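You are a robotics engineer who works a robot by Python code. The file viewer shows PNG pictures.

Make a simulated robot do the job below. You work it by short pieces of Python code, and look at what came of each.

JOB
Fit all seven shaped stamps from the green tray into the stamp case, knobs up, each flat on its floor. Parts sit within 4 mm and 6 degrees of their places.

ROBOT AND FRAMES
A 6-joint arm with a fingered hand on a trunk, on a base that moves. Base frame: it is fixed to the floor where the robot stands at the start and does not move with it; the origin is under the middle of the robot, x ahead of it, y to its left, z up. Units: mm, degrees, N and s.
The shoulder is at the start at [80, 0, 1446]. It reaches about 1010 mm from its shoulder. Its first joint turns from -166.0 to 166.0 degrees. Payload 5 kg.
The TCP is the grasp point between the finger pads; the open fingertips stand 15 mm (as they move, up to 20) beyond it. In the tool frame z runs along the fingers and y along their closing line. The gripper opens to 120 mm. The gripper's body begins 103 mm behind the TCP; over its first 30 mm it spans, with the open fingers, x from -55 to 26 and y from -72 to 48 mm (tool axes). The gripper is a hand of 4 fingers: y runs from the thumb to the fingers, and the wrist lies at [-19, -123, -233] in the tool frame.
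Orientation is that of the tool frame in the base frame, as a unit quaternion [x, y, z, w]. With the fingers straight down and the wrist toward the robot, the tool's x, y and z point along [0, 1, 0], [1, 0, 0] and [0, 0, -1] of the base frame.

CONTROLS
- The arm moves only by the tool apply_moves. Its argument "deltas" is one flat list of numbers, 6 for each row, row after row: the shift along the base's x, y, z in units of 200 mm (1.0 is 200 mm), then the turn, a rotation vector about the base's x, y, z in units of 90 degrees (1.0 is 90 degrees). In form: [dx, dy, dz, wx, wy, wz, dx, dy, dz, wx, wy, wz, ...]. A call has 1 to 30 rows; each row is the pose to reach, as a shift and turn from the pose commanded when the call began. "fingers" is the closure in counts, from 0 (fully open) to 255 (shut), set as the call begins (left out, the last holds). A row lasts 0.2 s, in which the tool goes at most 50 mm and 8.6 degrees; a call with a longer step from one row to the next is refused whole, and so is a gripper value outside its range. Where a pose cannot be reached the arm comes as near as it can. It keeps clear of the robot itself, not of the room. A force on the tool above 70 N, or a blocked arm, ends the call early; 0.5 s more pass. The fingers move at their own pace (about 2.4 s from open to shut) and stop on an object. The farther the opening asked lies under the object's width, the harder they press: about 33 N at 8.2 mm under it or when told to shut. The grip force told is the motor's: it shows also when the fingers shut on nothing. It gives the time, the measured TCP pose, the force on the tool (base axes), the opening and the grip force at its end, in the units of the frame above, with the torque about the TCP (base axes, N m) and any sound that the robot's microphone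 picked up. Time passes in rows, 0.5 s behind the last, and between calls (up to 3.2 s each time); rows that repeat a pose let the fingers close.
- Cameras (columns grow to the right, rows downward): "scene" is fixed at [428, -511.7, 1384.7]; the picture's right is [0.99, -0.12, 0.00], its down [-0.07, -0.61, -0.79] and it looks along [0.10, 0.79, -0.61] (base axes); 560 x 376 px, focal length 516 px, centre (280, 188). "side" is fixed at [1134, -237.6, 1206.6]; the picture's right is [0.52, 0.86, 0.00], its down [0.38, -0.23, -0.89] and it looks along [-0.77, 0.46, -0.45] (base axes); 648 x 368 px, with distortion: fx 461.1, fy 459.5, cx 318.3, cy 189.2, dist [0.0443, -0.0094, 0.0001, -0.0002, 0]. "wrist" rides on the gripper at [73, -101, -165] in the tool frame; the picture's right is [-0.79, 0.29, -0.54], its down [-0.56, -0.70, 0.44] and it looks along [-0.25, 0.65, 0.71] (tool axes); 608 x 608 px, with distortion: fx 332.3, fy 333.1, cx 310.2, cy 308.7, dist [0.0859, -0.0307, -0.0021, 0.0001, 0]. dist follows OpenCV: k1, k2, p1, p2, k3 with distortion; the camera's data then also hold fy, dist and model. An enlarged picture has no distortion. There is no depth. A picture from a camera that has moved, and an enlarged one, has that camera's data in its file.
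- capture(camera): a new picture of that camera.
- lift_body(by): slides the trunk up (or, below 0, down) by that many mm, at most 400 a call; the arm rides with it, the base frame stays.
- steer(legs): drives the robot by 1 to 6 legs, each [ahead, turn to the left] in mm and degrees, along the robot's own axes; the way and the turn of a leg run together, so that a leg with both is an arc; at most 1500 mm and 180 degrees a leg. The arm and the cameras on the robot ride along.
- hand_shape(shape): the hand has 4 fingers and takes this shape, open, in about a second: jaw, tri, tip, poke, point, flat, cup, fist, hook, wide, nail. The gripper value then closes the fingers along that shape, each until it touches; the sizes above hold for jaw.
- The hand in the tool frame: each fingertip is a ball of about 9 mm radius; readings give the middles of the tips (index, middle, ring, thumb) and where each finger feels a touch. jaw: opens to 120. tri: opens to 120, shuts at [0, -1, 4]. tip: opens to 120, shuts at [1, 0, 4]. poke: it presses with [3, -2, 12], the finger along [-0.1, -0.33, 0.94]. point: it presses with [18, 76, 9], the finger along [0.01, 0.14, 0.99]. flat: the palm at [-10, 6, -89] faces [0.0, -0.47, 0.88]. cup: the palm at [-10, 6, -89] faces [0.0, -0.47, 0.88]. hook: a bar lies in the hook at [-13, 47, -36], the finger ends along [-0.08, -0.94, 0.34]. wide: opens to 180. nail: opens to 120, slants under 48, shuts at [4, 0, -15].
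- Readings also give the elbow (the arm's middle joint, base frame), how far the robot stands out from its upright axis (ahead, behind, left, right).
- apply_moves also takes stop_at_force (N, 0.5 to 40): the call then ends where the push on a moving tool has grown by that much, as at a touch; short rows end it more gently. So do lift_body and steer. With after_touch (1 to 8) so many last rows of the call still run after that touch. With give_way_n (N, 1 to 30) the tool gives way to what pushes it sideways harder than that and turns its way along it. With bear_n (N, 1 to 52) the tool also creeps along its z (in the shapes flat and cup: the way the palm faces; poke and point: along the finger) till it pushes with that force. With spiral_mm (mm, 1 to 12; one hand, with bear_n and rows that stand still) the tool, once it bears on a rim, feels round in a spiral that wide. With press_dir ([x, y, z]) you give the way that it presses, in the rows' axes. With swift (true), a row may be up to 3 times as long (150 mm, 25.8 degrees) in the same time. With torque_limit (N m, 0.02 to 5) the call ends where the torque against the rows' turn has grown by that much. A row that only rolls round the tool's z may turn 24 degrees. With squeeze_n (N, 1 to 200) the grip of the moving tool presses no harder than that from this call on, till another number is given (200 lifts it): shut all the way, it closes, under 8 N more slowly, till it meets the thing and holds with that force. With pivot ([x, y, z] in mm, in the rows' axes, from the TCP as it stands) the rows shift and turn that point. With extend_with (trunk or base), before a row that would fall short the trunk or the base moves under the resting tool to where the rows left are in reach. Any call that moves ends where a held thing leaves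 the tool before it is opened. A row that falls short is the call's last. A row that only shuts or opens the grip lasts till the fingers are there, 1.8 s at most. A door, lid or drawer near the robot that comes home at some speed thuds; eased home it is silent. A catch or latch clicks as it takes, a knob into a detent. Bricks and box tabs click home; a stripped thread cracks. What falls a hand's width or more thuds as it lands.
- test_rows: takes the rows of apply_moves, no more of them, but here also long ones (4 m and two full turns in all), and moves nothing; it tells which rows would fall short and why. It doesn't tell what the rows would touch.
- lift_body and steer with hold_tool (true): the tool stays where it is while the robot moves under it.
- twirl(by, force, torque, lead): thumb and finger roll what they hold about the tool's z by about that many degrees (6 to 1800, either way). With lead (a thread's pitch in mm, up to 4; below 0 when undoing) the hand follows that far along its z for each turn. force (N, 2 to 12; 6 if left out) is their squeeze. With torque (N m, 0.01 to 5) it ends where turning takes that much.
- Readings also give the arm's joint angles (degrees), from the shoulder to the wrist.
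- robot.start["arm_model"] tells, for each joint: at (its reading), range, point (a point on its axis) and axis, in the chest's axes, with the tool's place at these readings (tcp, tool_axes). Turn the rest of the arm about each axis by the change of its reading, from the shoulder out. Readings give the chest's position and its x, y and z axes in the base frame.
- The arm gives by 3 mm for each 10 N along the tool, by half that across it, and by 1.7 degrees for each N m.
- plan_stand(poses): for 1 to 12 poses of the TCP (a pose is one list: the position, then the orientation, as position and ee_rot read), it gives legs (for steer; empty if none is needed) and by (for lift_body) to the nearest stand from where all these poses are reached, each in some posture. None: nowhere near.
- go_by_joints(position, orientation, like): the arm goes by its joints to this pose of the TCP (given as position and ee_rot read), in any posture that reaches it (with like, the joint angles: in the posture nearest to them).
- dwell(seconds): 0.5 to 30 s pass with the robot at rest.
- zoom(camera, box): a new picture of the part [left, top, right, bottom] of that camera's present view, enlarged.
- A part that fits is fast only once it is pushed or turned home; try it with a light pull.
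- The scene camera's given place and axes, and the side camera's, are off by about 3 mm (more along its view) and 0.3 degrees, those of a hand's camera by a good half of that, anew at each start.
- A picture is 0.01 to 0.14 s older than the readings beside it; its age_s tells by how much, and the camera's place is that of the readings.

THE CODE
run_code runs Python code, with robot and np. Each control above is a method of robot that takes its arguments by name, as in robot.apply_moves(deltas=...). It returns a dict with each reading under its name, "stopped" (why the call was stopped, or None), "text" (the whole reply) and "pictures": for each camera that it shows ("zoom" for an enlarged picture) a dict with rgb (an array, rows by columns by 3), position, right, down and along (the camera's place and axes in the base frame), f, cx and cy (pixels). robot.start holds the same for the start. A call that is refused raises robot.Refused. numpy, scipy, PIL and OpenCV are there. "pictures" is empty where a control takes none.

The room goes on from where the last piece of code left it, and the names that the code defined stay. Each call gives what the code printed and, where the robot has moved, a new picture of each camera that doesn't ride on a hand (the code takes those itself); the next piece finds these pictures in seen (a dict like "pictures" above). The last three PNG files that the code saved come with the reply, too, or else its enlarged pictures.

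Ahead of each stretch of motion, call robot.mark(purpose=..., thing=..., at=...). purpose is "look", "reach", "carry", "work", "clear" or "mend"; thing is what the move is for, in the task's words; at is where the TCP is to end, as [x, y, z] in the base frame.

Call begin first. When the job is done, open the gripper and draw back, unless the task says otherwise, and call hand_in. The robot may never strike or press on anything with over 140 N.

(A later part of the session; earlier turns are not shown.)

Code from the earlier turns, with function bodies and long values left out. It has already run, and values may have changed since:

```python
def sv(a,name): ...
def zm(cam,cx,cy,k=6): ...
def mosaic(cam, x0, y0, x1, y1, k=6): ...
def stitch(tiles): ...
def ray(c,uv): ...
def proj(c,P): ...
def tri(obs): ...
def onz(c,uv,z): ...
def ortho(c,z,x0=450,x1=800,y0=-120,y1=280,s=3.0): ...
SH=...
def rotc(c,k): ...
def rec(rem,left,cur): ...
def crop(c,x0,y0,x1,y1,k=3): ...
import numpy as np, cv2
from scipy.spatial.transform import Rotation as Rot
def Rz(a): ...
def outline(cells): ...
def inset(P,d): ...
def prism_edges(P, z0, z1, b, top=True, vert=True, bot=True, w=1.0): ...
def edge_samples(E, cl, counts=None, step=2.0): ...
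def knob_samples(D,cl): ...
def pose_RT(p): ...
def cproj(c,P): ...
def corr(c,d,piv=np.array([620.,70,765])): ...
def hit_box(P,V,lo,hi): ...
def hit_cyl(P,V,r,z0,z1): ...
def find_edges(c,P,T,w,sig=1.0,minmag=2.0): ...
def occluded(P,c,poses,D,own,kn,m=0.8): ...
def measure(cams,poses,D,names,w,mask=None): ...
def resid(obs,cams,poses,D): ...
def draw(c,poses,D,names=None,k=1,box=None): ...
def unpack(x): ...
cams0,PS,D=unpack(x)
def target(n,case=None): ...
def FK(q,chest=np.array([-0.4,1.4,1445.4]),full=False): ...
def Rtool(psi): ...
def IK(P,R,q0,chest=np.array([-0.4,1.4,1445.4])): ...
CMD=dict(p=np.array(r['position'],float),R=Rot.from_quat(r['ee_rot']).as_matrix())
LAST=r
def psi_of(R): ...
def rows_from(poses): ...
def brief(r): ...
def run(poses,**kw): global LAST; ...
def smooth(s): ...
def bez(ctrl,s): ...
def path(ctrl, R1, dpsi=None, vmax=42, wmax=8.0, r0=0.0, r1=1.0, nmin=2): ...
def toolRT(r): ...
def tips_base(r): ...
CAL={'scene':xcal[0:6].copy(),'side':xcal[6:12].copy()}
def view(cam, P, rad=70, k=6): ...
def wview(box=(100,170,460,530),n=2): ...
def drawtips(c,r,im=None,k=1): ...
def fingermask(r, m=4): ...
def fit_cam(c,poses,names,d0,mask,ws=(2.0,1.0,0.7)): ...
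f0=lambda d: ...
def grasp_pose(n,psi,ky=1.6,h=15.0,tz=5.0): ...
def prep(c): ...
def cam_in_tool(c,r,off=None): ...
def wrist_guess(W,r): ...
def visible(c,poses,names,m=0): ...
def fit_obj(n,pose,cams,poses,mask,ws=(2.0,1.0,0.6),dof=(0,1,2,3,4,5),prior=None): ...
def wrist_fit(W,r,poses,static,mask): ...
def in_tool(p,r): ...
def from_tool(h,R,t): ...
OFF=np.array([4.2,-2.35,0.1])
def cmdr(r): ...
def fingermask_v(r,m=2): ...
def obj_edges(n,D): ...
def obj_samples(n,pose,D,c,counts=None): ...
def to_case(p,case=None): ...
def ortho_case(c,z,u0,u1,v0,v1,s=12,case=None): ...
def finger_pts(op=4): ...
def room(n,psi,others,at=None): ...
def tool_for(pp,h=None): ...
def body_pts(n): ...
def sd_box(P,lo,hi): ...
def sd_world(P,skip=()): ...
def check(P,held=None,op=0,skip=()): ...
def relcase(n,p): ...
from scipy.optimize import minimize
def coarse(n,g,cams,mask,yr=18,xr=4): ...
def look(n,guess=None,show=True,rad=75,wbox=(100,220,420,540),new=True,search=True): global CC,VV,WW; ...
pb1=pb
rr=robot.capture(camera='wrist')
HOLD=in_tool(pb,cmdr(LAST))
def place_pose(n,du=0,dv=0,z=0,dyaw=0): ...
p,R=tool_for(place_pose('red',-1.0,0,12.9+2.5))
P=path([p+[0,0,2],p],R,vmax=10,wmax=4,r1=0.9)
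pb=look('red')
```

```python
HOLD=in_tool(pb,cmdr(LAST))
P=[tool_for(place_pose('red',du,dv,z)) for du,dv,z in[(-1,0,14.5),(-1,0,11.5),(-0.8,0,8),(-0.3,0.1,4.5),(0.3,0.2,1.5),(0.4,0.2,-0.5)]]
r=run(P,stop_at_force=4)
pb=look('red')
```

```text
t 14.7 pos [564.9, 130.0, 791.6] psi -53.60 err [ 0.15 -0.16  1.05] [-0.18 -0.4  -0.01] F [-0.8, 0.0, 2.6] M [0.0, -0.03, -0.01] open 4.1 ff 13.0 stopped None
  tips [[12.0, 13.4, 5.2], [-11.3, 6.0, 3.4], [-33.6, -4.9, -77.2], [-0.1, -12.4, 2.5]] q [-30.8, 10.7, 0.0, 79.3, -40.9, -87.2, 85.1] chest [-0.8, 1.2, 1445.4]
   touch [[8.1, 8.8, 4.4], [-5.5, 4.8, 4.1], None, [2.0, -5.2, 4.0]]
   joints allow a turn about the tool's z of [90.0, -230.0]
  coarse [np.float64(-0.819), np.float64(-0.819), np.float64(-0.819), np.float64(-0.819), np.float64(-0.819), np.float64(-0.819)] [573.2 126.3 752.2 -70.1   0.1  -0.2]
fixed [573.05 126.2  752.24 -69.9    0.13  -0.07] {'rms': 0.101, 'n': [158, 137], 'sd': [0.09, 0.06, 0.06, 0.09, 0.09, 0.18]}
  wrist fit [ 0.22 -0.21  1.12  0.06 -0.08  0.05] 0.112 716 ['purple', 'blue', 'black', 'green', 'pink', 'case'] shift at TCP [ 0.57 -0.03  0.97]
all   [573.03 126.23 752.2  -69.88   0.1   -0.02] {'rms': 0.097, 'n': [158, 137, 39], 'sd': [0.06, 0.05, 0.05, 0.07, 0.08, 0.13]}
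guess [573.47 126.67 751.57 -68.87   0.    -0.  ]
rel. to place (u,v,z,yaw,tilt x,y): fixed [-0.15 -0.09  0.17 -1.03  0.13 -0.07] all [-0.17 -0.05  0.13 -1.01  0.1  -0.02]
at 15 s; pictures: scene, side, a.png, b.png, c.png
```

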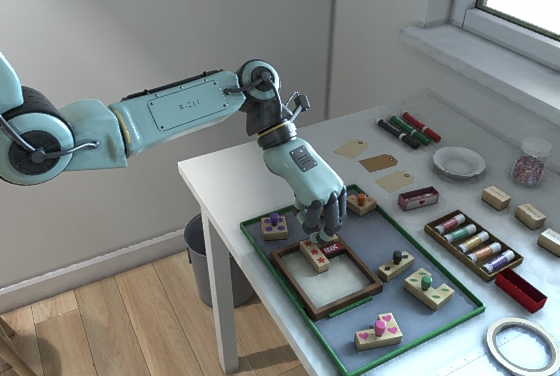

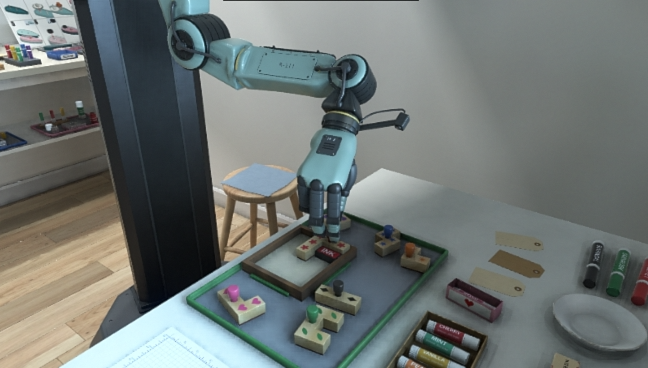

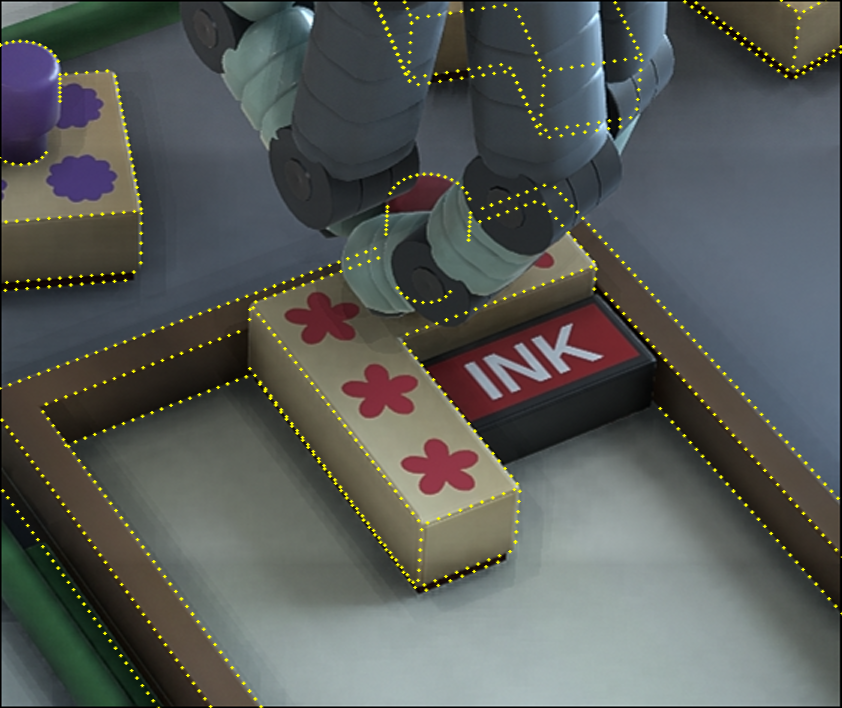

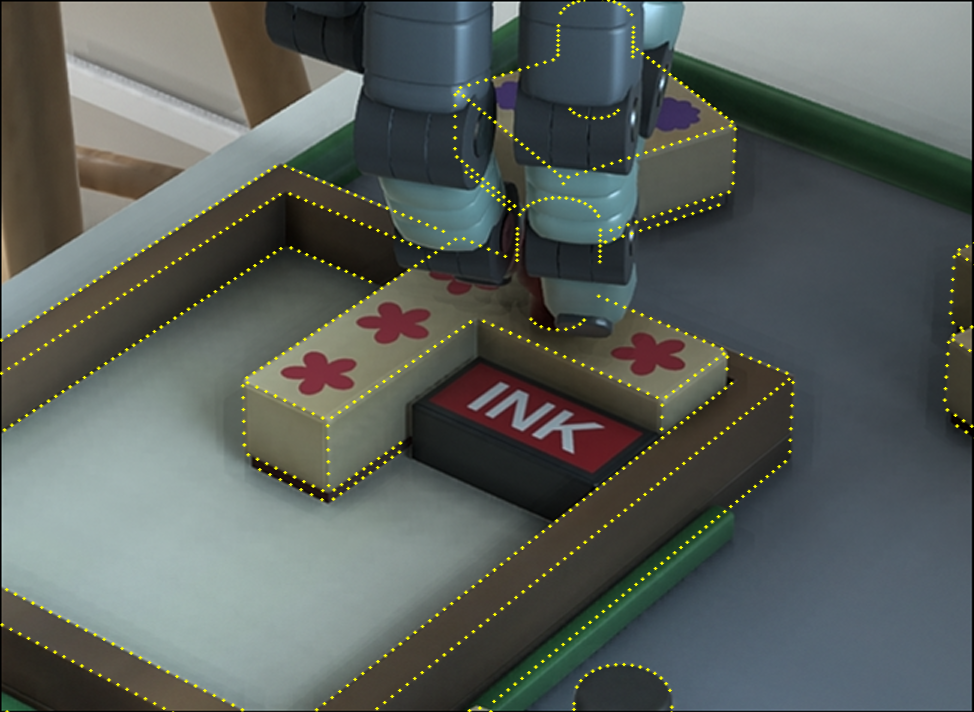

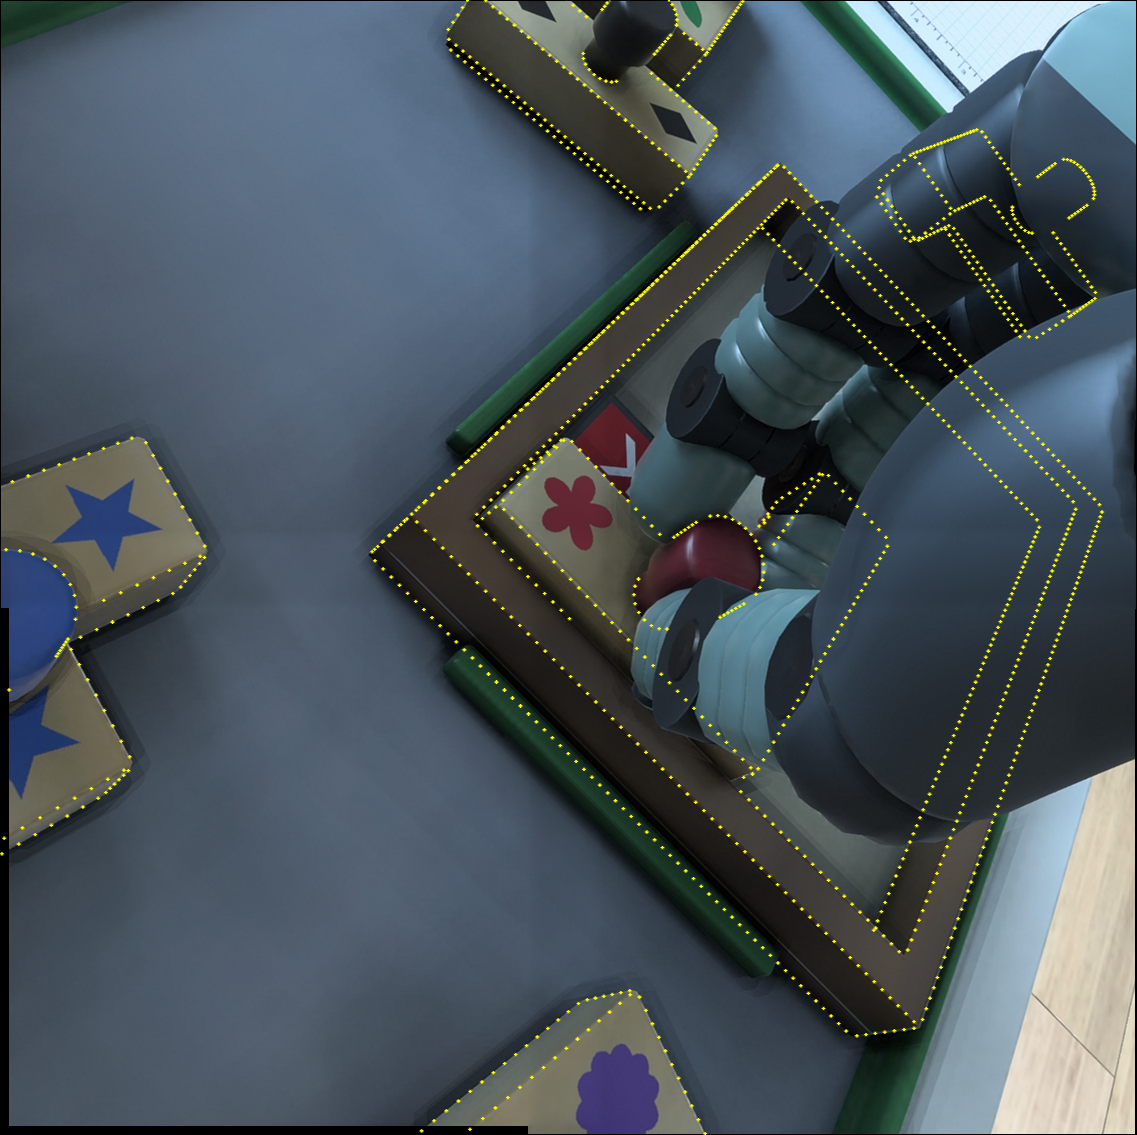

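```python
HOLD=in_tool(pb,cmdr(LAST))
p0=CMD['p'].copy(); R0c=CMD['R'].copy()
k=pb[:3]-OFF; dR=Rz(1.6); p1=k+dR@(p0-k)+Rz(PS['case'][3])@[0.9,0.2,0]+[0,0,0.6]
r=run([(p1,dR@R0c)])
pb=look('red',guess=place_pose('red',0.3,0.1,0),search=False,show=False)
sv(draw(CC[0],dict(PS,red=pb),D,k=1.5),'a.png')
```

```text
t 15.4 pos [564.3, 130.8, 792.1] psi -52.11 err [-1.17  0.24  0.95] [-0.13  0.15 -0.14] F [-1.0, -0.5, 1.3] M [-0.02, -0.03, -0.01] open 2.6 ff 10.5 stopped None
  tips [[12.0, 13.4, 5.2], [-12.0, 6.4, 5.0], [-33.6, -4.9, -77.2], [1.1, -11.6, 2.7]] q [-30.7, 10.5, 0.0, 79.9, -40.6, -86.7, 83.5] chest [-0.6, 1.1, 1445.4]
   touch [[7.7, 8.4, 4.6], [-4.7, 5.7, 4.8], None, [2.0, -3.5, 3.9]]
   joints allow a turn about the tool's z of [90.0, -230.0]
fixed [573.15 126.7  752.33 290.35   0.16  -0.23] {'rms': 0.103, 'n': [158, 137], 'sd': [0.09, 0.06, 0.07, 0.09, 0.09, 0.18]}
  wrist fit [ 1.13  0.23  1.03  0.07  0.45 -0.05] 0.132 622 ['purple', 'blue', 'black', 'green', 'pink', 'case'] shift at TCP [-0.19  0.43  0.81]
all   [573.12 126.72 752.28 290.38   0.13  -0.15] {'rms': 0.101, 'n': [157, 137, 34], 'sd': [0.06, 0.05, 0.05, 0.07, 0.08, 0.14]}
guess [573.41 126.54 752.07 291.13   0.     0.  ]
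rel. to place (u,v,z,yaw,tilt x,y): fixed [ 0.12  0.34  0.26 -0.79  0.16 -0.23] all [ 0.09  0.38  0.22 -0.75  0.13 -0.15]
at 15 s; pictures: scene, side, a.png
```

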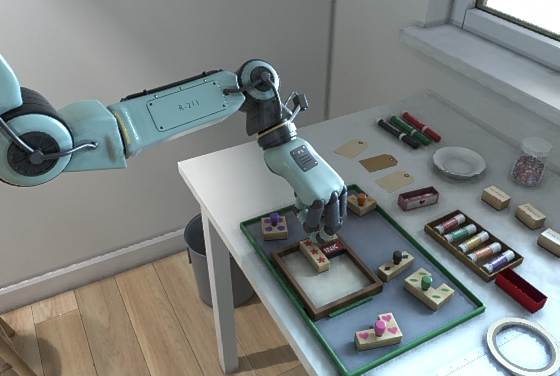

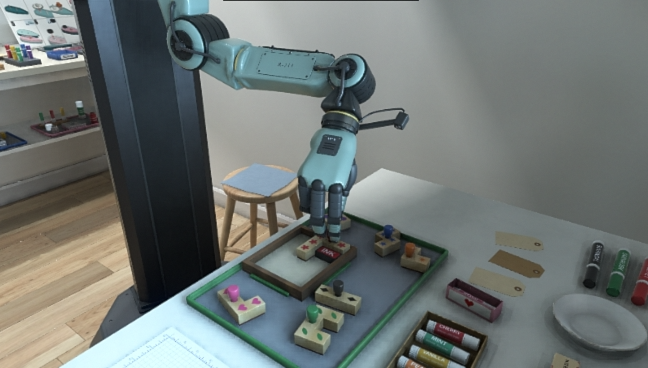

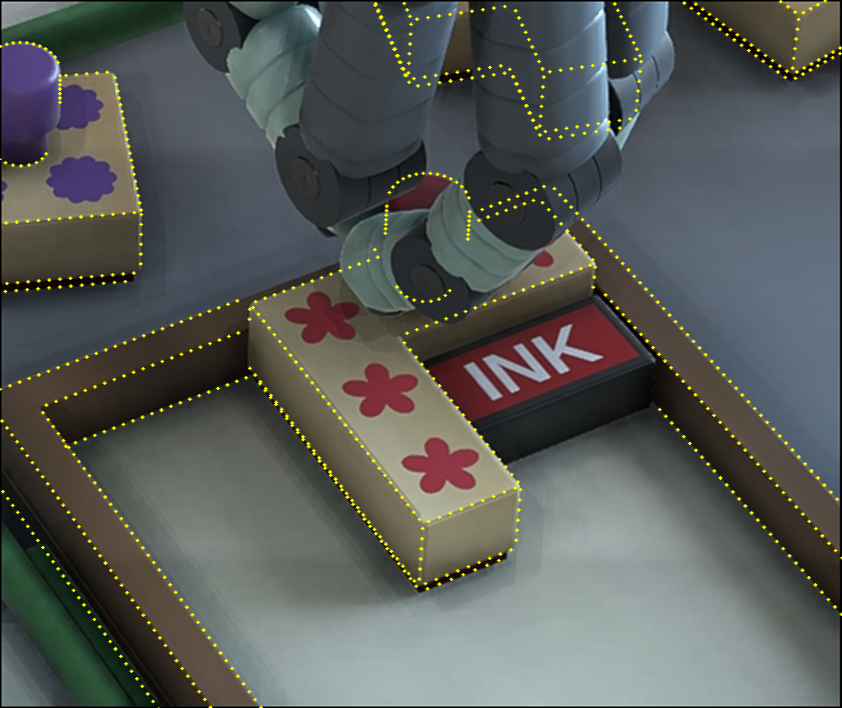

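```python
Rc=Rz(PS['case'][3]); p0=CMD['p'].copy(); R1=CMD['R'].copy()
r=run([(p0+Rc@[0.3,0.3,1.2],R1),(p0+Rc@[0.5,0.5,1.0],R1),(p0+Rc@[0.5,0.5,-0.4],R1)])
pb=look('red',guess=place_pose('red',0.3,0.3,0),search=False,show=False)
sv(draw(CC[0],dict(PS,red=pb),D,k=1.5),'a.png')
```

```text
t 16.5 pos [563.8, 132.5, 791.7] psi -52.11 err [-1.96  1.29  0.95] [-0.13  0.15 -0.14] F [-0.3, -0.7, 1.9] M [-0.04, 0.0, 0.02] open 3.0 ff 9.8 stopped None
  tips [[12.0, 13.4, 5.2], [-10.7, 6.9, 3.5], [-33.6, -4.9, -77.2], [1.1, -11.6, 2.7]] q [-30.8, 10.5, 0.0, 79.8, -40.6, -86.7, 83.5] chest [-0.6, 1.2, 1445.4]
   touch [[8.0, 9.4, 4.6], [-5.0, 4.7, 4.6], None, [1.9, -4.8, 3.9]]
   joints allow a turn about the tool's z of [90.0, -220.0]
fixed [573.32 127.33 752.33 291.13  -0.87  -0.2 ] {'rms': 0.117, 'n': [159, 134], 'sd': [0.1, 0.07, 0.07, 0.11, 0.09, 0.18]}
  wrist fit [ 1.1   0.56  1.3  -0.03  0.51 -0.01] 0.147 608 ['purple', 'blue', 'black', 'green', 'pink', 'case'] shift at TCP [-0.28  0.47  1.32]
all   [573.55 127.29 752.42 290.96  -0.84  -0.46] {'rms': 0.108, 'n': [157, 134, 31], 'sd': [0.07, 0.05, 0.05, 0.08, 0.08, 0.15]}
guess [573.34 126.73 752.07 291.13   0.     0.  ]
rel. to place (u,v,z,yaw,tilt x,y): fixed [ 0.5   0.87  0.26 -0.   -0.87 -0.2 ] all [ 0.7   0.75  0.36 -0.17 -0.84 -0.46]
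at 16 s; pictures: scene, side, a.png
```

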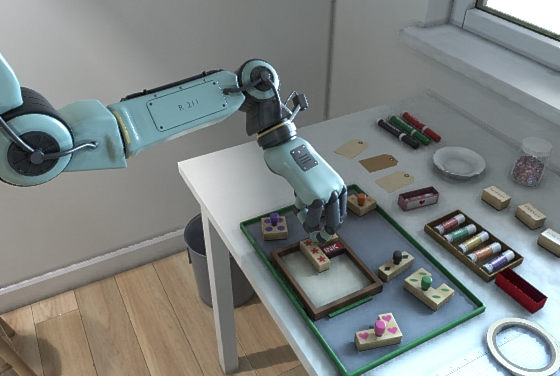

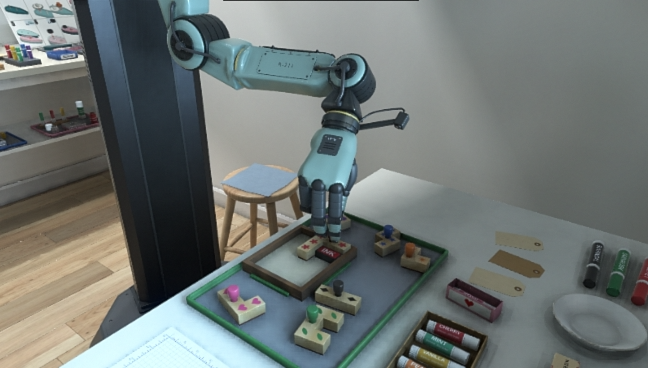

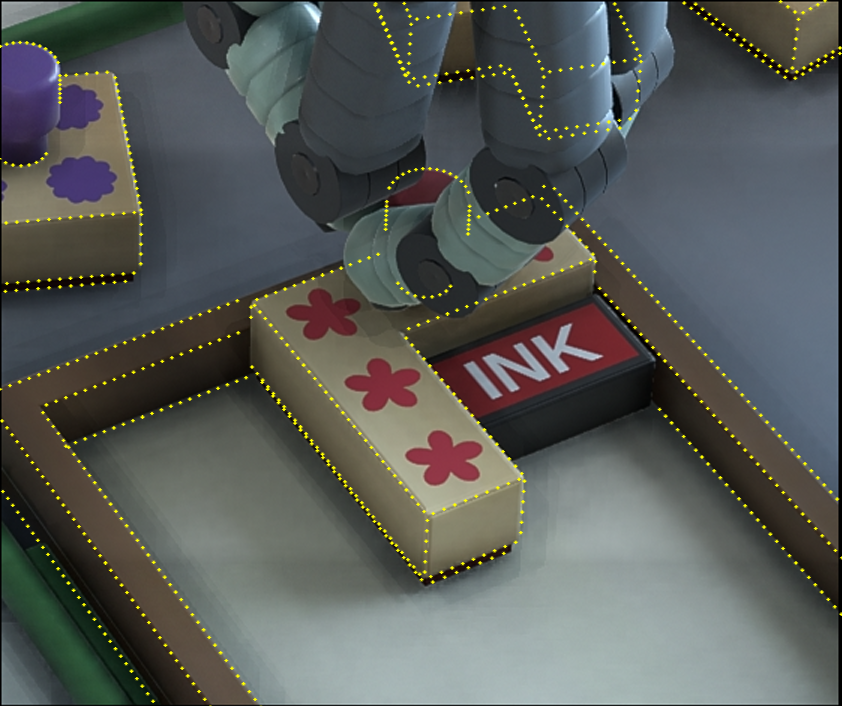

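```python
PS['red']=np.r_[pb[:2],752.07,pb[3]]
def grasp_pose(n,psi,kx=1.2,ky=1.8,h=15.0,tz=4.6,extra=(0,0,0)):
    R=Rtool(psi); k=np.array(PS[n][:3])+[0,0,D['H']+h]-OFF-np.array(extra)
    return k-R@np.array([kx,ky,tz]),R
def timed(pts,Ra,Rb,dpsi,f0,f1,vmax=32,wmax=8.0,acc=9.0,v0=5.,v1=4.):
    # rows along a dense curve; the turn runs between the shares f0 and f1 of its length
    pts=np.array(pts); s=np.r_[0,np.cumsum(np.linalg.norm(np.diff(pts,axis=0),axis=1))]; L=s[-1]
    x=np.clip((s/L-f0)/(f1-f0),0,1); u=0.6*x+0.4*smooth(x)
    rest=Rot.from_matrix(Rb@(Rz(dpsi)@Ra).T).as_rotvec(); ang=np.hypot(dpsi,np.degrees(np.linalg.norm(rest)))
    ds=np.diff(s); du=np.diff(u)*ang; v=np.minimum(vmax,wmax*ds/np.maximum(du,1e-9))
    v[0]=min(v[0],v0); v[-1]=min(v[-1],v1)
    for i in range(1,len(v)): v[i]=min(v[i],np.sqrt(v[i-1]**2+2*acc*ds[i]))
    for i in range(len(v)-2,-1,-1): v[i]=min(v[i],np.sqrt(v[i+1]**2+2*acc*ds[i]))
    t=np.r_[0,np.cumsum(ds/v)]; n=int(np.ceil(t[-1])); out=[]
    for tt in np.linspace(0,t[-1],n+1)[1:]:
        uu=np.interp(tt,t,u); out.append((np.array([np.interp(tt,t,pts[:,k]) for k in range(3)]),Rot.from_rotvec(rest*uu).as_matrix()@Rz(dpsi*uu)@Ra))
    return out
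def hop(p1,R1,up0,up1,top,dpsi=None,t0=None,t1=None,via=None,**kw):
    # straight up by up0, arc, straight down by up1
    p0=CMD['p']; Ra=CMD['R']; Z=np.array([0,0,1.]); p1=np.array(p1,float)
    if dpsi is None: dpsi=psi_of(R1)-psi_of(Ra)
    a=p0+Z*up0; b=p1+Z*up1; c=[a,np.r_[a[:2],top]]+([] if via is None else [via])+[np.r_[b[:2],top],b]
    pts=[p0+Z*up0*s for s in np.linspace(0,1,20)[:-1]]+[bez(c,s) for s in np.linspace(0,1,200)]+[b-Z*up1*s for s in np.linspace(0,1,20)[1:]]
    L=np.linalg.norm(np.diff(pts,axis=0),axis=1).sum()
    return timed(pts,Ra,R1,dpsi,(up0 if t0 is None else t0)/L,1-(up1 if t1 is None else t1)/L,**kw)
g,R=grasp_pose('green',-58,extra=(0.7,0.4,0.3))
P=hop(g,R,18,18,838); print(len(P),g); check(P,op=9)
for psi in(90,100,110): print(psi,room('green',psi,[PS['red']]))
```

```text
11 [712.43256167   6.24370241 785.17697211]
clear red:2 red:4 red:11 red:17 red:30 bla:31 gre:28 gre:16 gre:9 gre:3 gre:3
every row is in reach
90 20.860087753427315
100 16.527713262836734
110 14.224369735233704
at 16 s; pictures: scene, side
```

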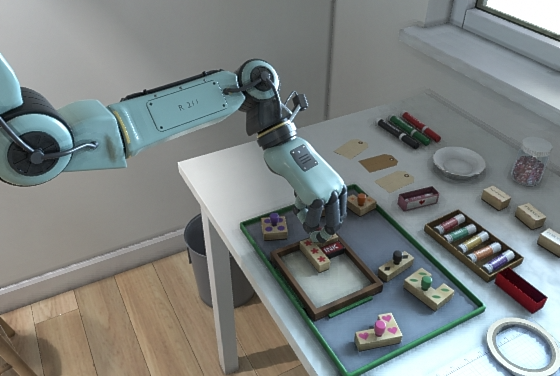

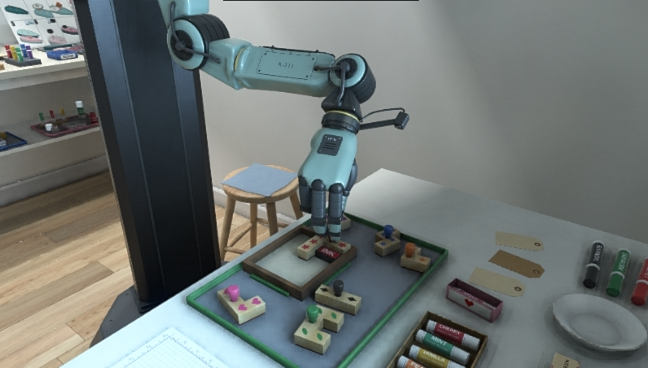

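```python
robot.mark(purpose='clear',thing='red stamp',at=CMD['p'].round(1).tolist())
r=run([(CMD['p'].copy(),CMD['R'].copy())],fingers=203)
assert r['opening']>17 and not r.get('touch') or all(t is None for t in r.get('touch',[]))
robot.mark(purpose='reach',thing='green stamp',at=g.round(1).tolist())
r=run(P)
def survey(ns,show=True):
    global CS
    ctr=np.array(PS['case'][:3])+[0,0,20]; m=fingermask_v(cmdr(LAST),4)
    CS=[corr(prep(view(c,ctr,100)),CAL[c]) for c in('scene','side')]
    for n in ns:
        if n=='case':
            p,i=fit_obj(n,PS[n],CS,PS,m,ws=(1.5,0.8,0.6),dof=(0,1,3)); print('case moved',(p[:4]-np.array(PS[n][:4])).round(2),i); PS[n]=p[:4]
        else:
            p,i=fit_obj(n,PS[n][:4],CS,PS,m,ws=(1.5,0.8,0.6)); p2,i2=fit_obj(n,np.r_[p[:2],PS['case'][2]+D['CF'],p[3]],CS,PS,m,ws=(0.8,0.6),dof=(0,1,3))
            print(n,'free',relcase(n,p),'flat',relcase(n,p2)[[0,1,3]],i2['rms'],i2['n']); PS[n]=p2[:4]
    if show:
        for cc,nm in zip(CS,'ab'): sv(draw(cc,PS,D,k=1.3),nm+'.png')
survey(['case','red'])
Wg=wview((150,260,400,510)); sv(Wg['rgb'],'c.png')
```

```text
t 18.1 pos [565.9, 132.3, 790.5] psi -52.11 err [ 0.14  1.09 -0.25] [-0.13  0.15 -0.14] F [-1.0, 0.0, 0.3] M [0.0, -0.01, -0.02] open 24.8 ff 0.0 stopped None
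  tips [[12.2, 21.2, 4.9], [-11.4, 20.1, 5.3], [-33.4, -7.7, -65.6], [0.5, -23.6, 3.2]] q [-30.7, 10.6, 0.0, 79.6, -40.6, -86.5, 83.6] chest [-0.4, 1.3, 1445.4]
   mean force [-0.71, -0.58, 0.92]
   joints allow a turn about the tool's z of [90.0, -220.0]
t 20.6 pos [712.7, 4.0, 783.3] psi -57.84 err [ 0.27 -2.24 -1.88] [ 0.09 -0.33  0.16] F [0.4, 0.1, -0.5] M [0.0, -0.01, 0.02] open 24.7 ff 0.0 stopped None
  tips [[12.2, 21.2, 4.9], [-11.4, 20.1, 5.3], [-31.6, -8.3, -65.1], [0.5, -23.6, 3.2]] q [-10.1, 28.4, 0.0, 52.9, -36.4, -69.7, 77.5] chest [-0.2, 1.1, 1445.4]
   joints allow a turn about the tool's z of [20.0, -120.0]
case moved [ 0.33  0.88  0.   -0.37] {'rms': 0.192, 'n': [646, 178], 'sd': [0.04, 0.04, 0.04]}
red free [ 0.75  0.85  0.09 -0.    0.3   0.09] flat [ 0.77  0.79 -0.01] 0.113 [239, 23]
at 21 s; pictures: scene, side, a.png, b.png, c.png
```

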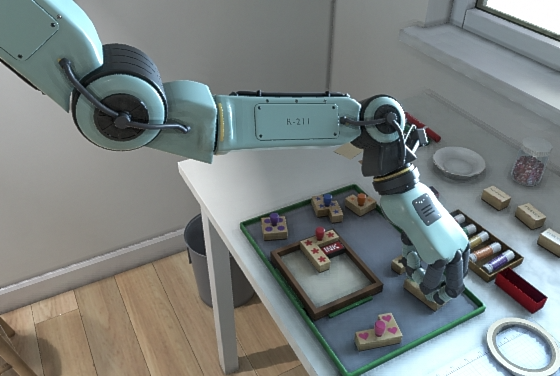

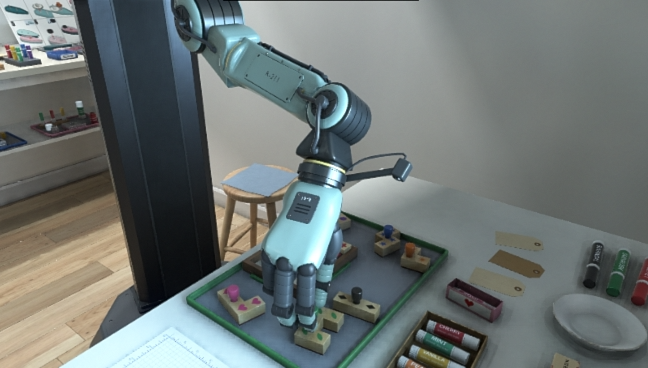

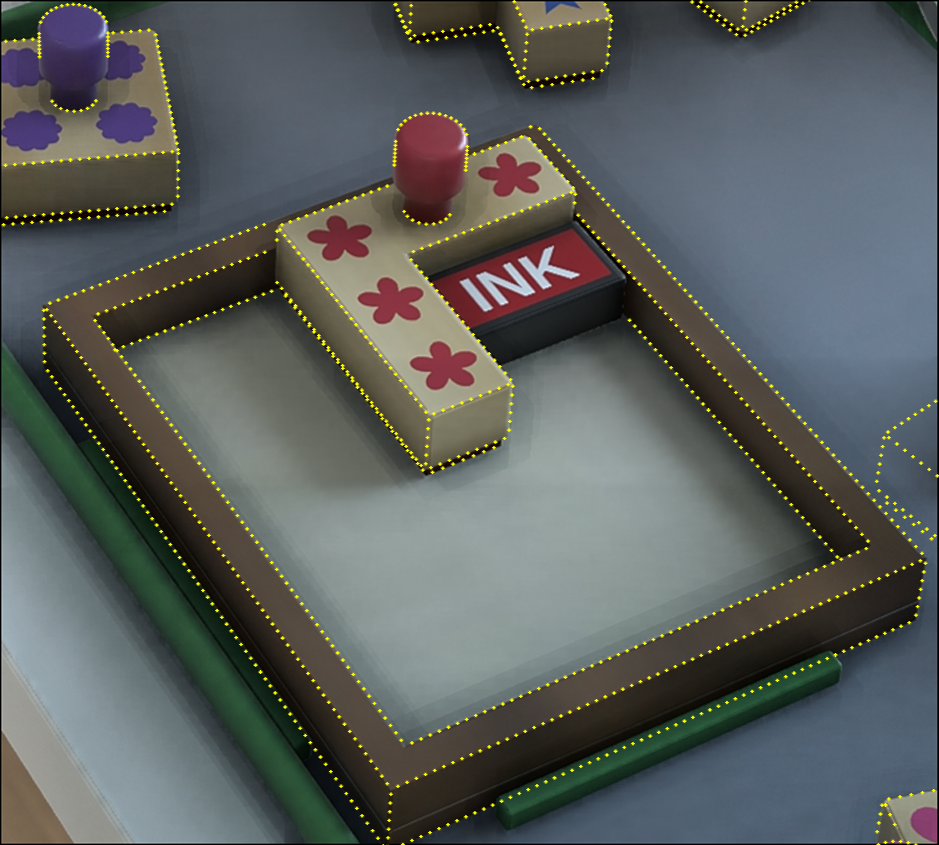

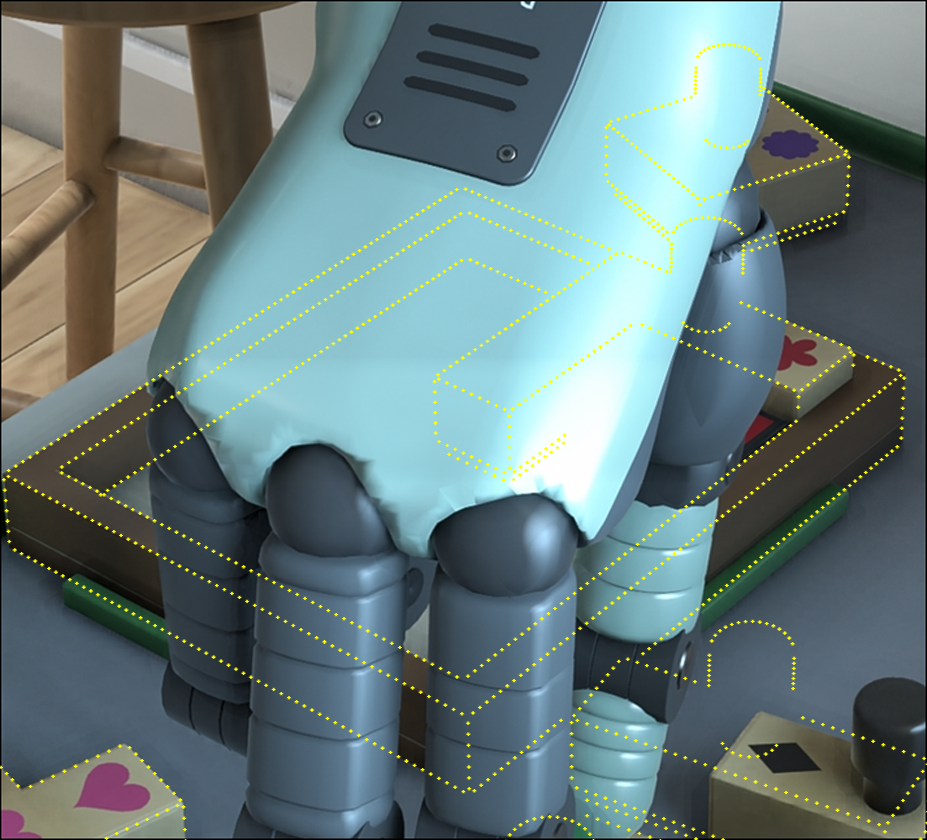

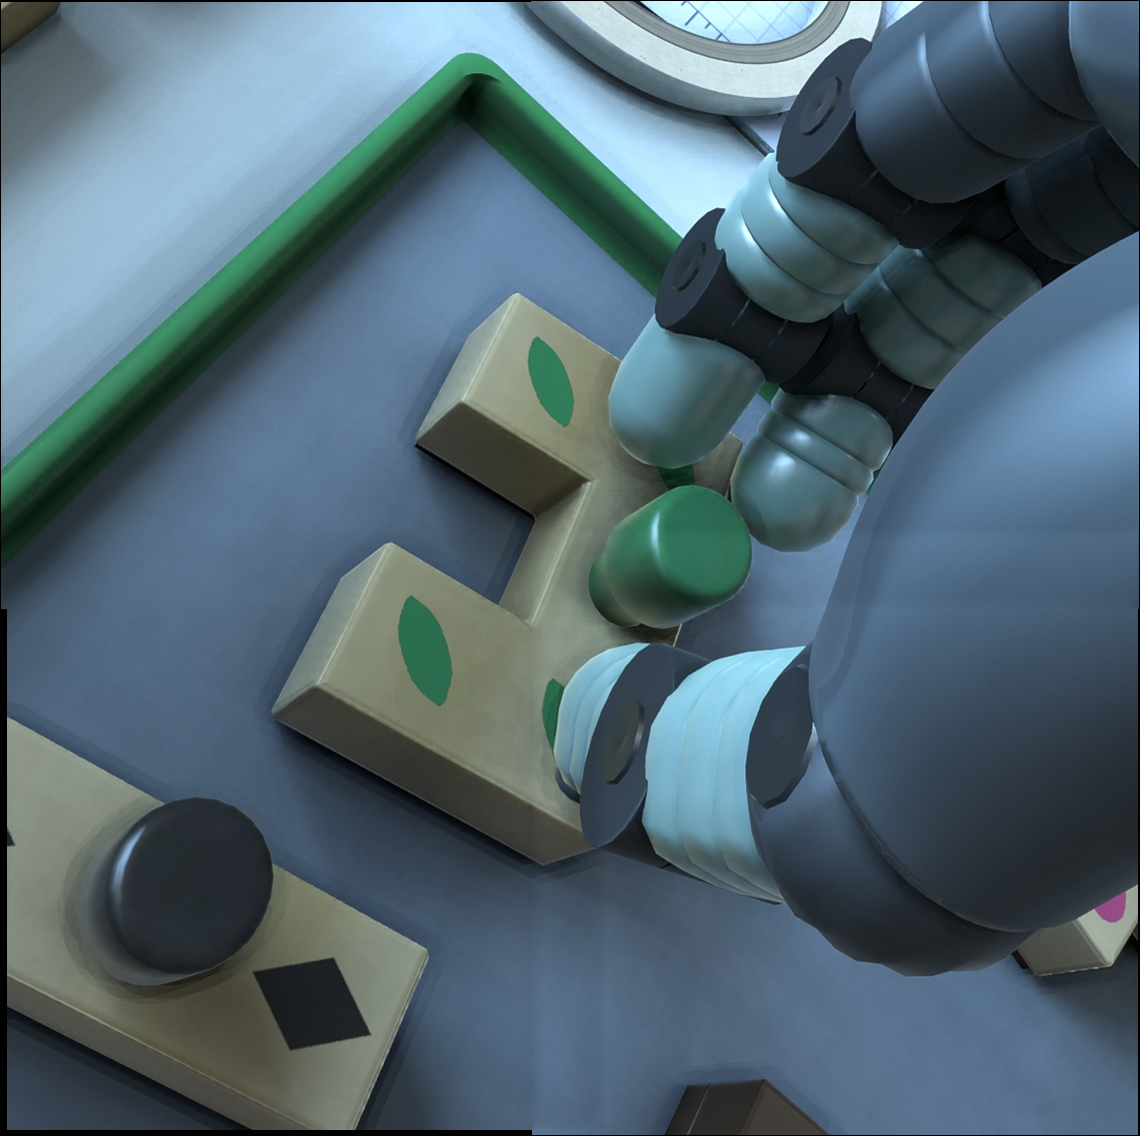

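```python
print(len(P))
for p_,R_ in P: print(p_.round(1),round(psi_of(R_),1))
print(LAST['text'])
A=[corr(prep(view(c,[700,40,770],110)),CAL[c]) for c in('scene','side')]
for cc,nm in zip(A,'ab'): sv(draw(cc,PS,D,k=1.2),nm+'.png')
Wf=wview((4,4,604,604),3); Wf2=wrist_guess(prep(Wf),cmdr(LAST)); sv(draw(Wf2,PS,D),'c.png')
```

```text
11
[565.8 131.2 798.7] -52.0
[567.6 129.7 814.1] -52.1
[584.1 115.5 823.8] -52.6
[606.8  96.3 828.4] -53.5
[629.9  76.6 830. ] -54.5
[653.   56.9 829.3] -55.6
[676.   37.3 826.3] -56.6
[698.   18.6 819.6] -57.4
[711.9   6.7 806.7] -57.9
[712.4   6.2 792. ] -58.0
[712.4   6.2 785.2] -58.0
clock: 20.6
position: [712.7, 4.0, 783.3]
ee_rot: [0.961, 0.277, 0.003, 0.0]
wrist_force: [0.4, 0.1, -0.5]
moment: [0.0, -0.01, 0.02]
opening: 24.7
finger_force: 0.0
shape: tri
fingertips: [[12.2, 21.2, 4.9], [-11.4, 20.1, 5.3], [-31.6, -8.3, -65.1], [0.5, -23.6, 3.2]]
joint angles: [-10.1, 28.4, 0.0, 52.9, -36.4, -69.7, 77.5]
elbow: [304.5, 37.9, 1104.2]
joints allow a turn about the tool's z of: [20.0, -120.0]
trunk travel left (down, up): [-725.0, 115.0]
robot x, y, heading: [0.8, 0.9, -0.0]
stands out: [763.0, 296.0, 338.0, 338.0]
chest position: [-0.2, 1.1, 1445.4]
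chest axes: [[1.0, 0.0, -0.0002], [0.0, 1.0, 0.0001], [0.0002, -0.0001, 1.0]]
at 21 s; pictures: a.png, b.png, c.png
```

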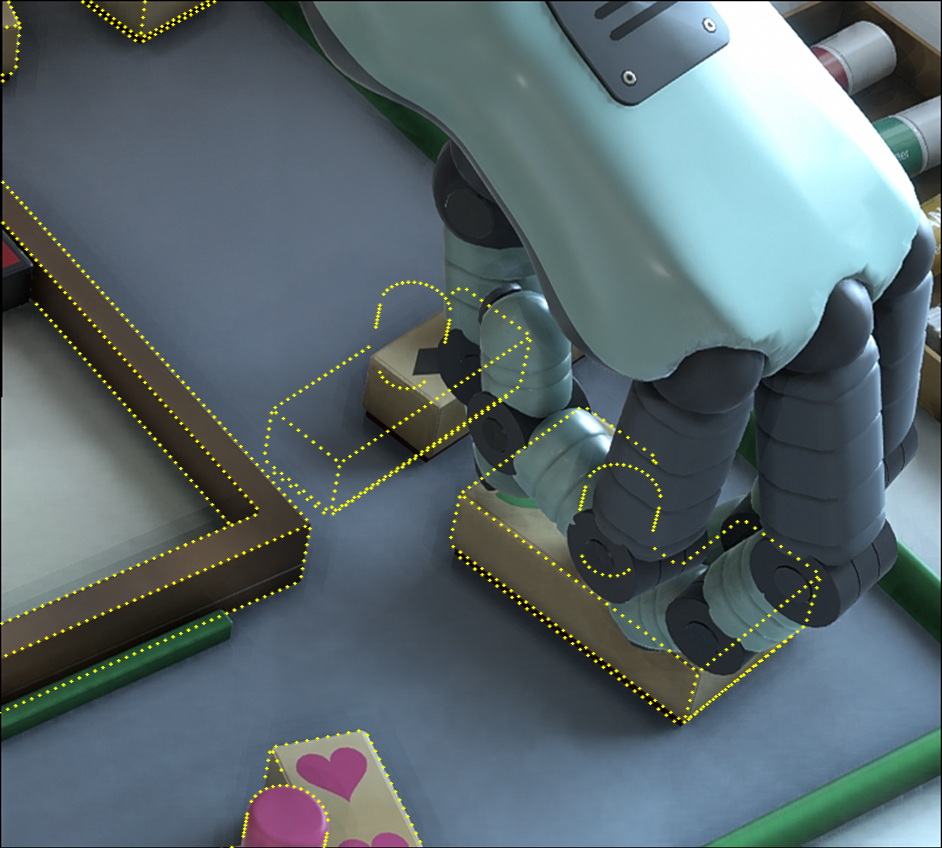

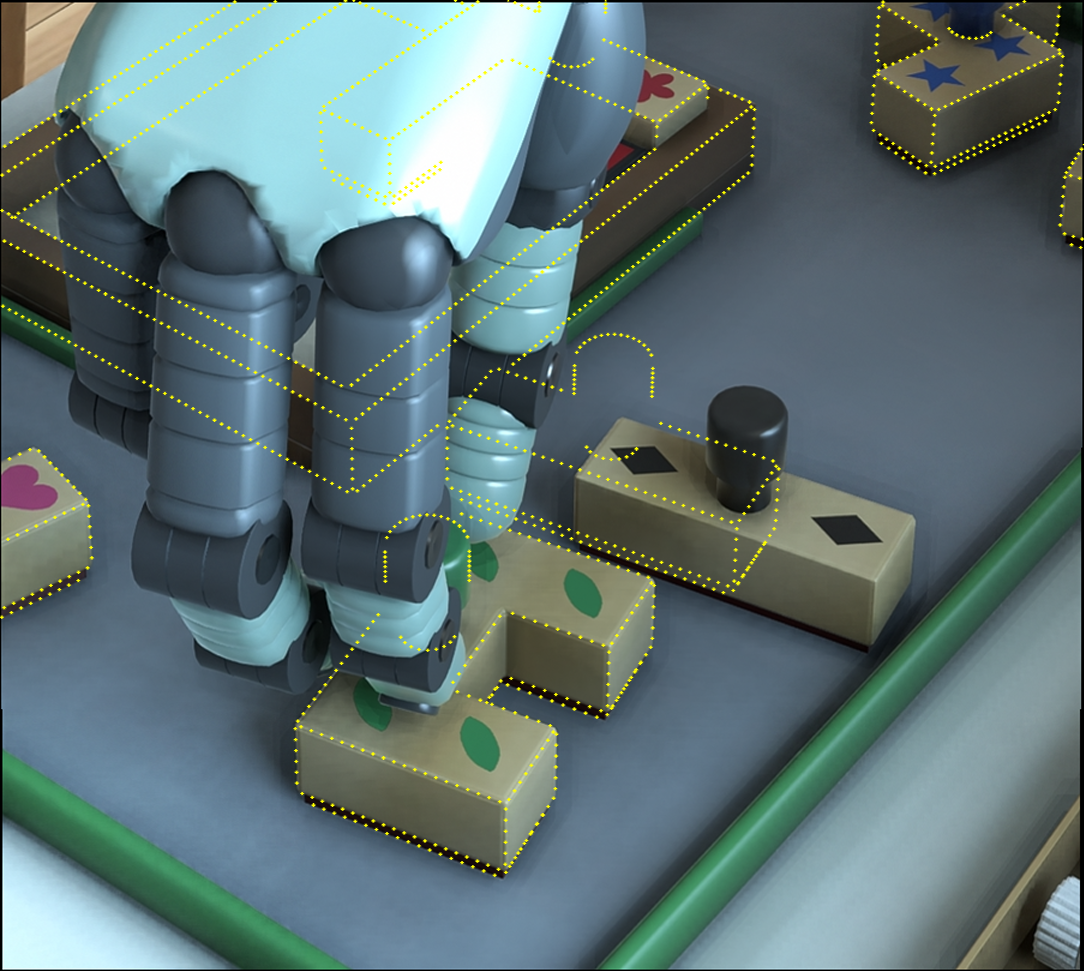

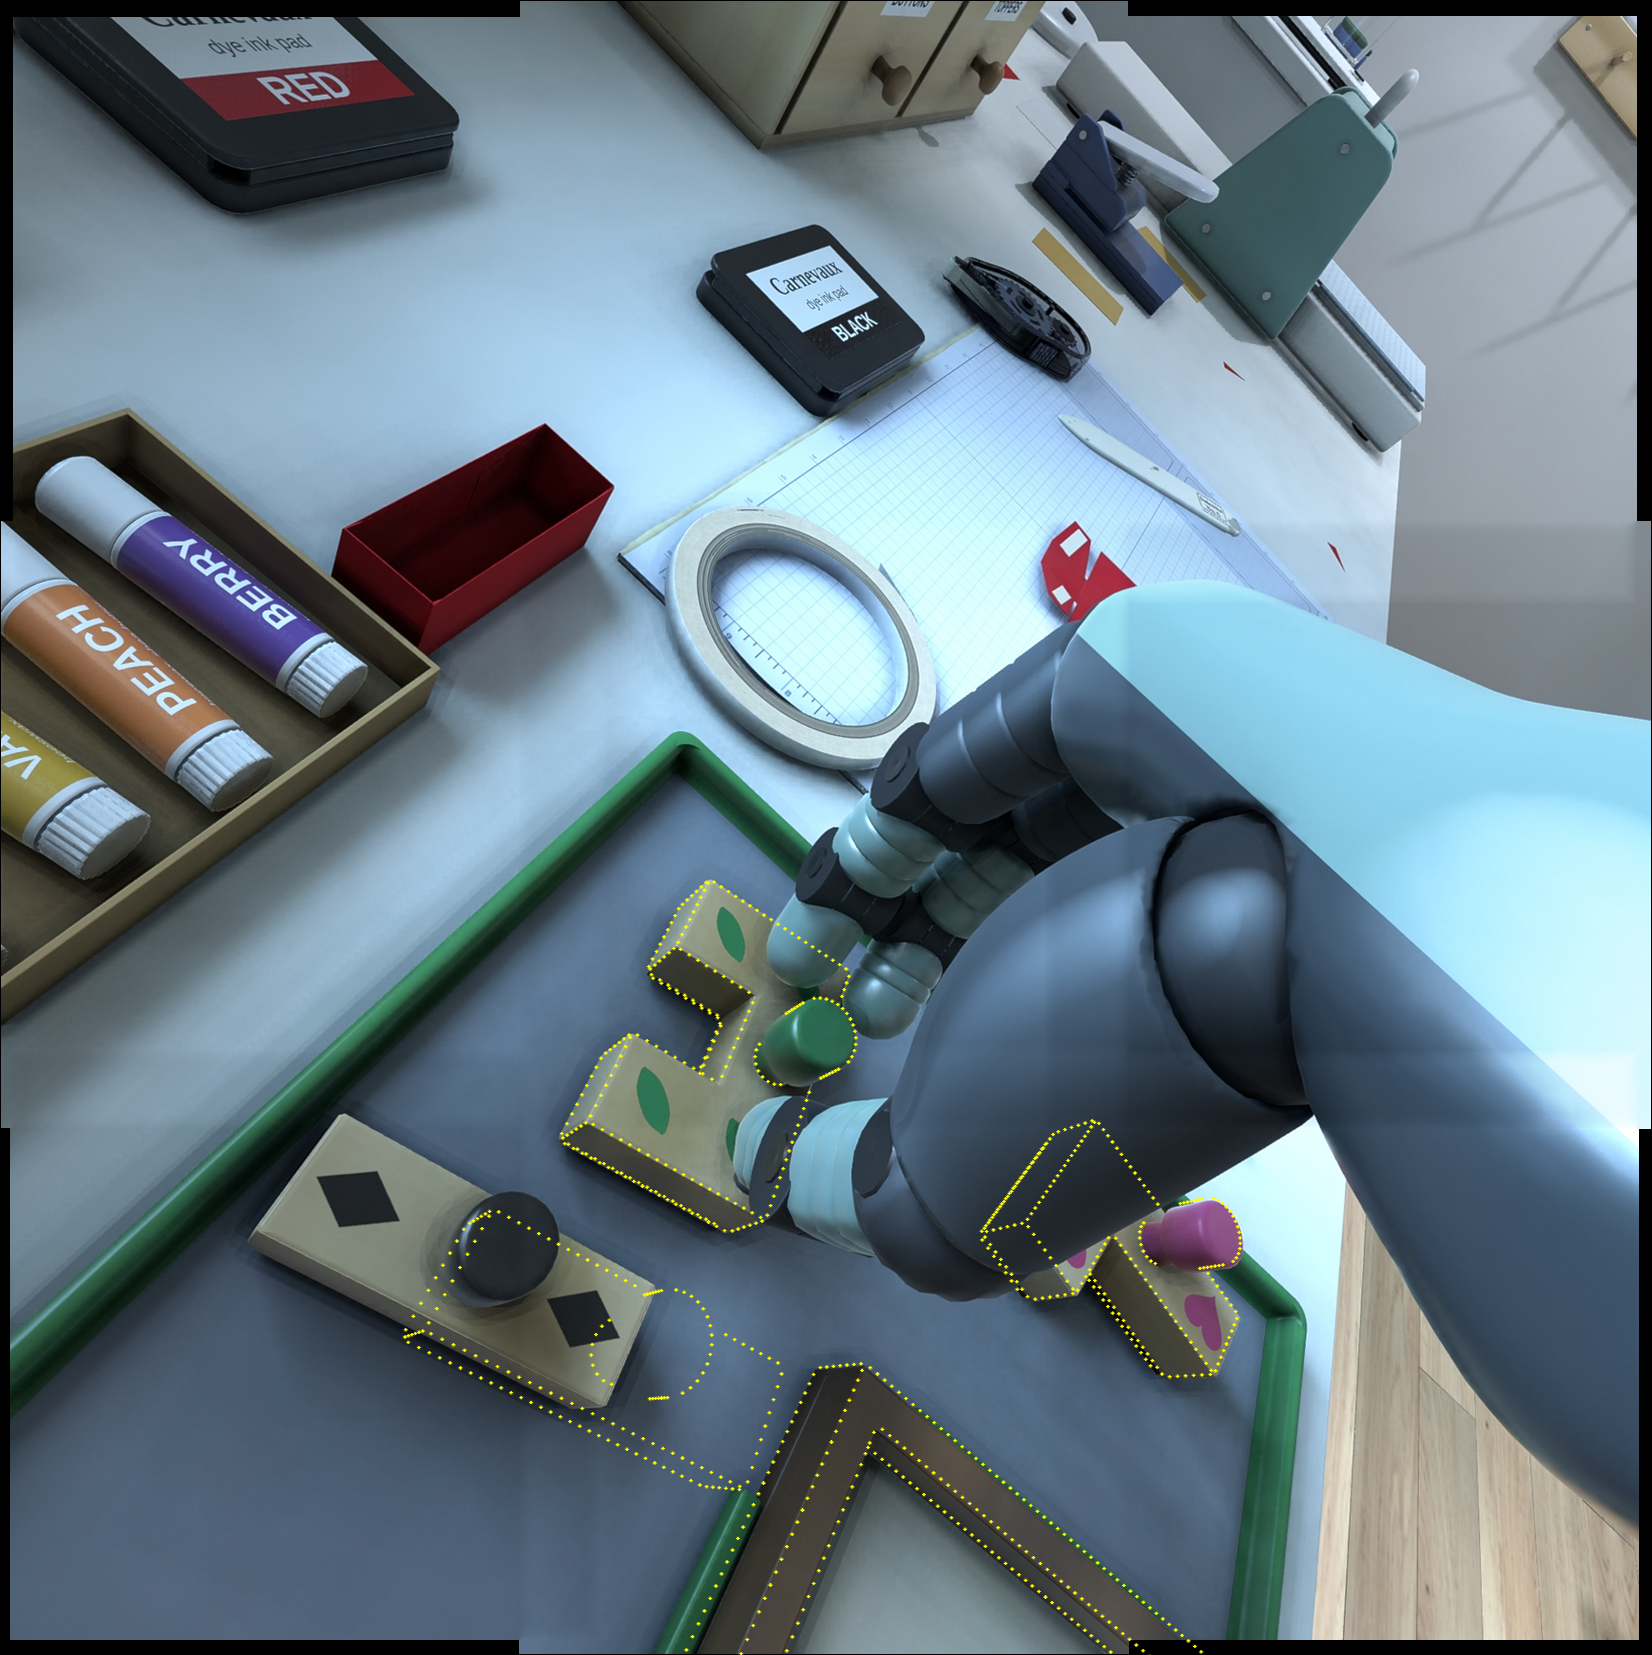

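```python
m=fingermask_v(cmdr(LAST),3)
Wfc=wrist_fit(Wf,cmdr(LAST),PS,['green','pink','case'],m)
kb=onz(A[1],(748/1.2,406/1.2),788.0); print(kb)
g0=coarse('black',np.r_[kb[:2],746.18,31,0,0],[A[1],Wfc],m,yr=8,xr=2)
pk,i=fit_obj('black',np.r_[g0[:2],746.18,g0[3]],A+[Wfc],PS,m,dof=(0,1,3)); print(pk,i,(pk[:4]-PS['black']).round(1)); PS['black']=pk[:4]
robot.mark(purpose='reach',thing='green stamp',at=CMD['p'].round(1).tolist())
r=run([(CMD['p'].copy(),CMD['R'].copy())],fingers=255,squeeze_n=14)
pb=look('green',guess=PS['green'],search=True); print('moved',(pb[:4]-PS['green']).round(2))
HOLD=in_tool(pb,cmdr(LAST)); print('knob in tool',(HOLD[0]+HOLD[1]@[0,0,D['H']+15]).round(2))
```

```text
wrist fit [-0.35 -1.44 -0.21  0.23  0.01  0.16] 0.117 409 ['green', 'pink', 'case'] shift at TCP [-0.01 -0.81 -0.69]
[718.54511209  76.57012641 788.        ]
  coarse [np.float64(-0.766), np.float64(-0.766), np.float64(-0.766), np.float64(-0.766), np.float64(-0.766), np.float64(-0.766)] [718.8  76.3 746.1  30.9  -0.2  -0.2]
[718.78600294  76.39831358 746.18        30.87497101   0.           0.        ] {'rms': 0.122, 'n': [54, 195, 148], 'sd': [0.03, 0.03, 0.07]} [27.1 13.5  0.  -0.2]
t 22.1 pos [712.3, 4.1, 783.4] psi -57.84 err [-0.13 -2.14 -1.78] [-0.02 -0.36  0.16] F [0.8, 0.8, 0.3] M [-0.01, -0.03, 0.01] open 5.3 ff 10.2 stopped None
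  tips [[12.1, 11.7, 5.2], [-12.9, 6.1, 4.3], [-33.1, -7.7, -70.6], [-0.3, -14.3, 2.7]] q [-10.1, 28.3, 0.0, 53.0, -36.5, -69.7, 77.6] chest [-0.4, 1.2, 1445.4]
   mean force [0.09, 0.02, -0.04]
   touch [[6.3, 7.0, 5.0], [-4.7, 4.1, 4.3], None, [1.3, -6.0, 2.7]]
   joints allow a turn about the tool's z of [20.0, -120.0]
  coarse [np.float64(-0.799), np.float64(-0.799), np.float64(-0.799), np.float64(-0.799), np.float64(-0.799), np.float64(-0.799)] [718.4   3.1 746.6  32.9   0.1   0.7]
fixed [718.34   3.19 746.56  32.83   0.21   0.48] {'rms': 0.094, 'n': [150, 195], 'sd': [0.05, 0.04, 0.04, 0.06, 0.1, 0.15]}
  wrist fit [-0.76 -1.47  0.16  0.28 -0.01  0.17] 0.1 252 ['black', 'pink', 'case'] shift at TCP [-0.37 -0.72 -0.43]
all   [718.4    3.21 746.53  32.77   0.28   0.32] {'rms': 0.102, 'n': [150, 196, 190], 'sd': [0.03, 0.03, 0.04, 0.05, 0.09, 0.11]}
guess [719.3    3.4  746.18  32.23   0.     0.  ]
rel. to place (u,v,z,yaw,tilt x,y): fixed [  69.11 -101.19   -5.51 -167.94    0.21    0.48] all [  69.18 -101.19   -5.53 -168.      0.28    0.32]
moved [-0.9  -0.19  0.36  0.54]
knob in tool [1.22 1.76 3.94]
at 22 s; pictures: scene, side, a.png, b.png, c.png
```

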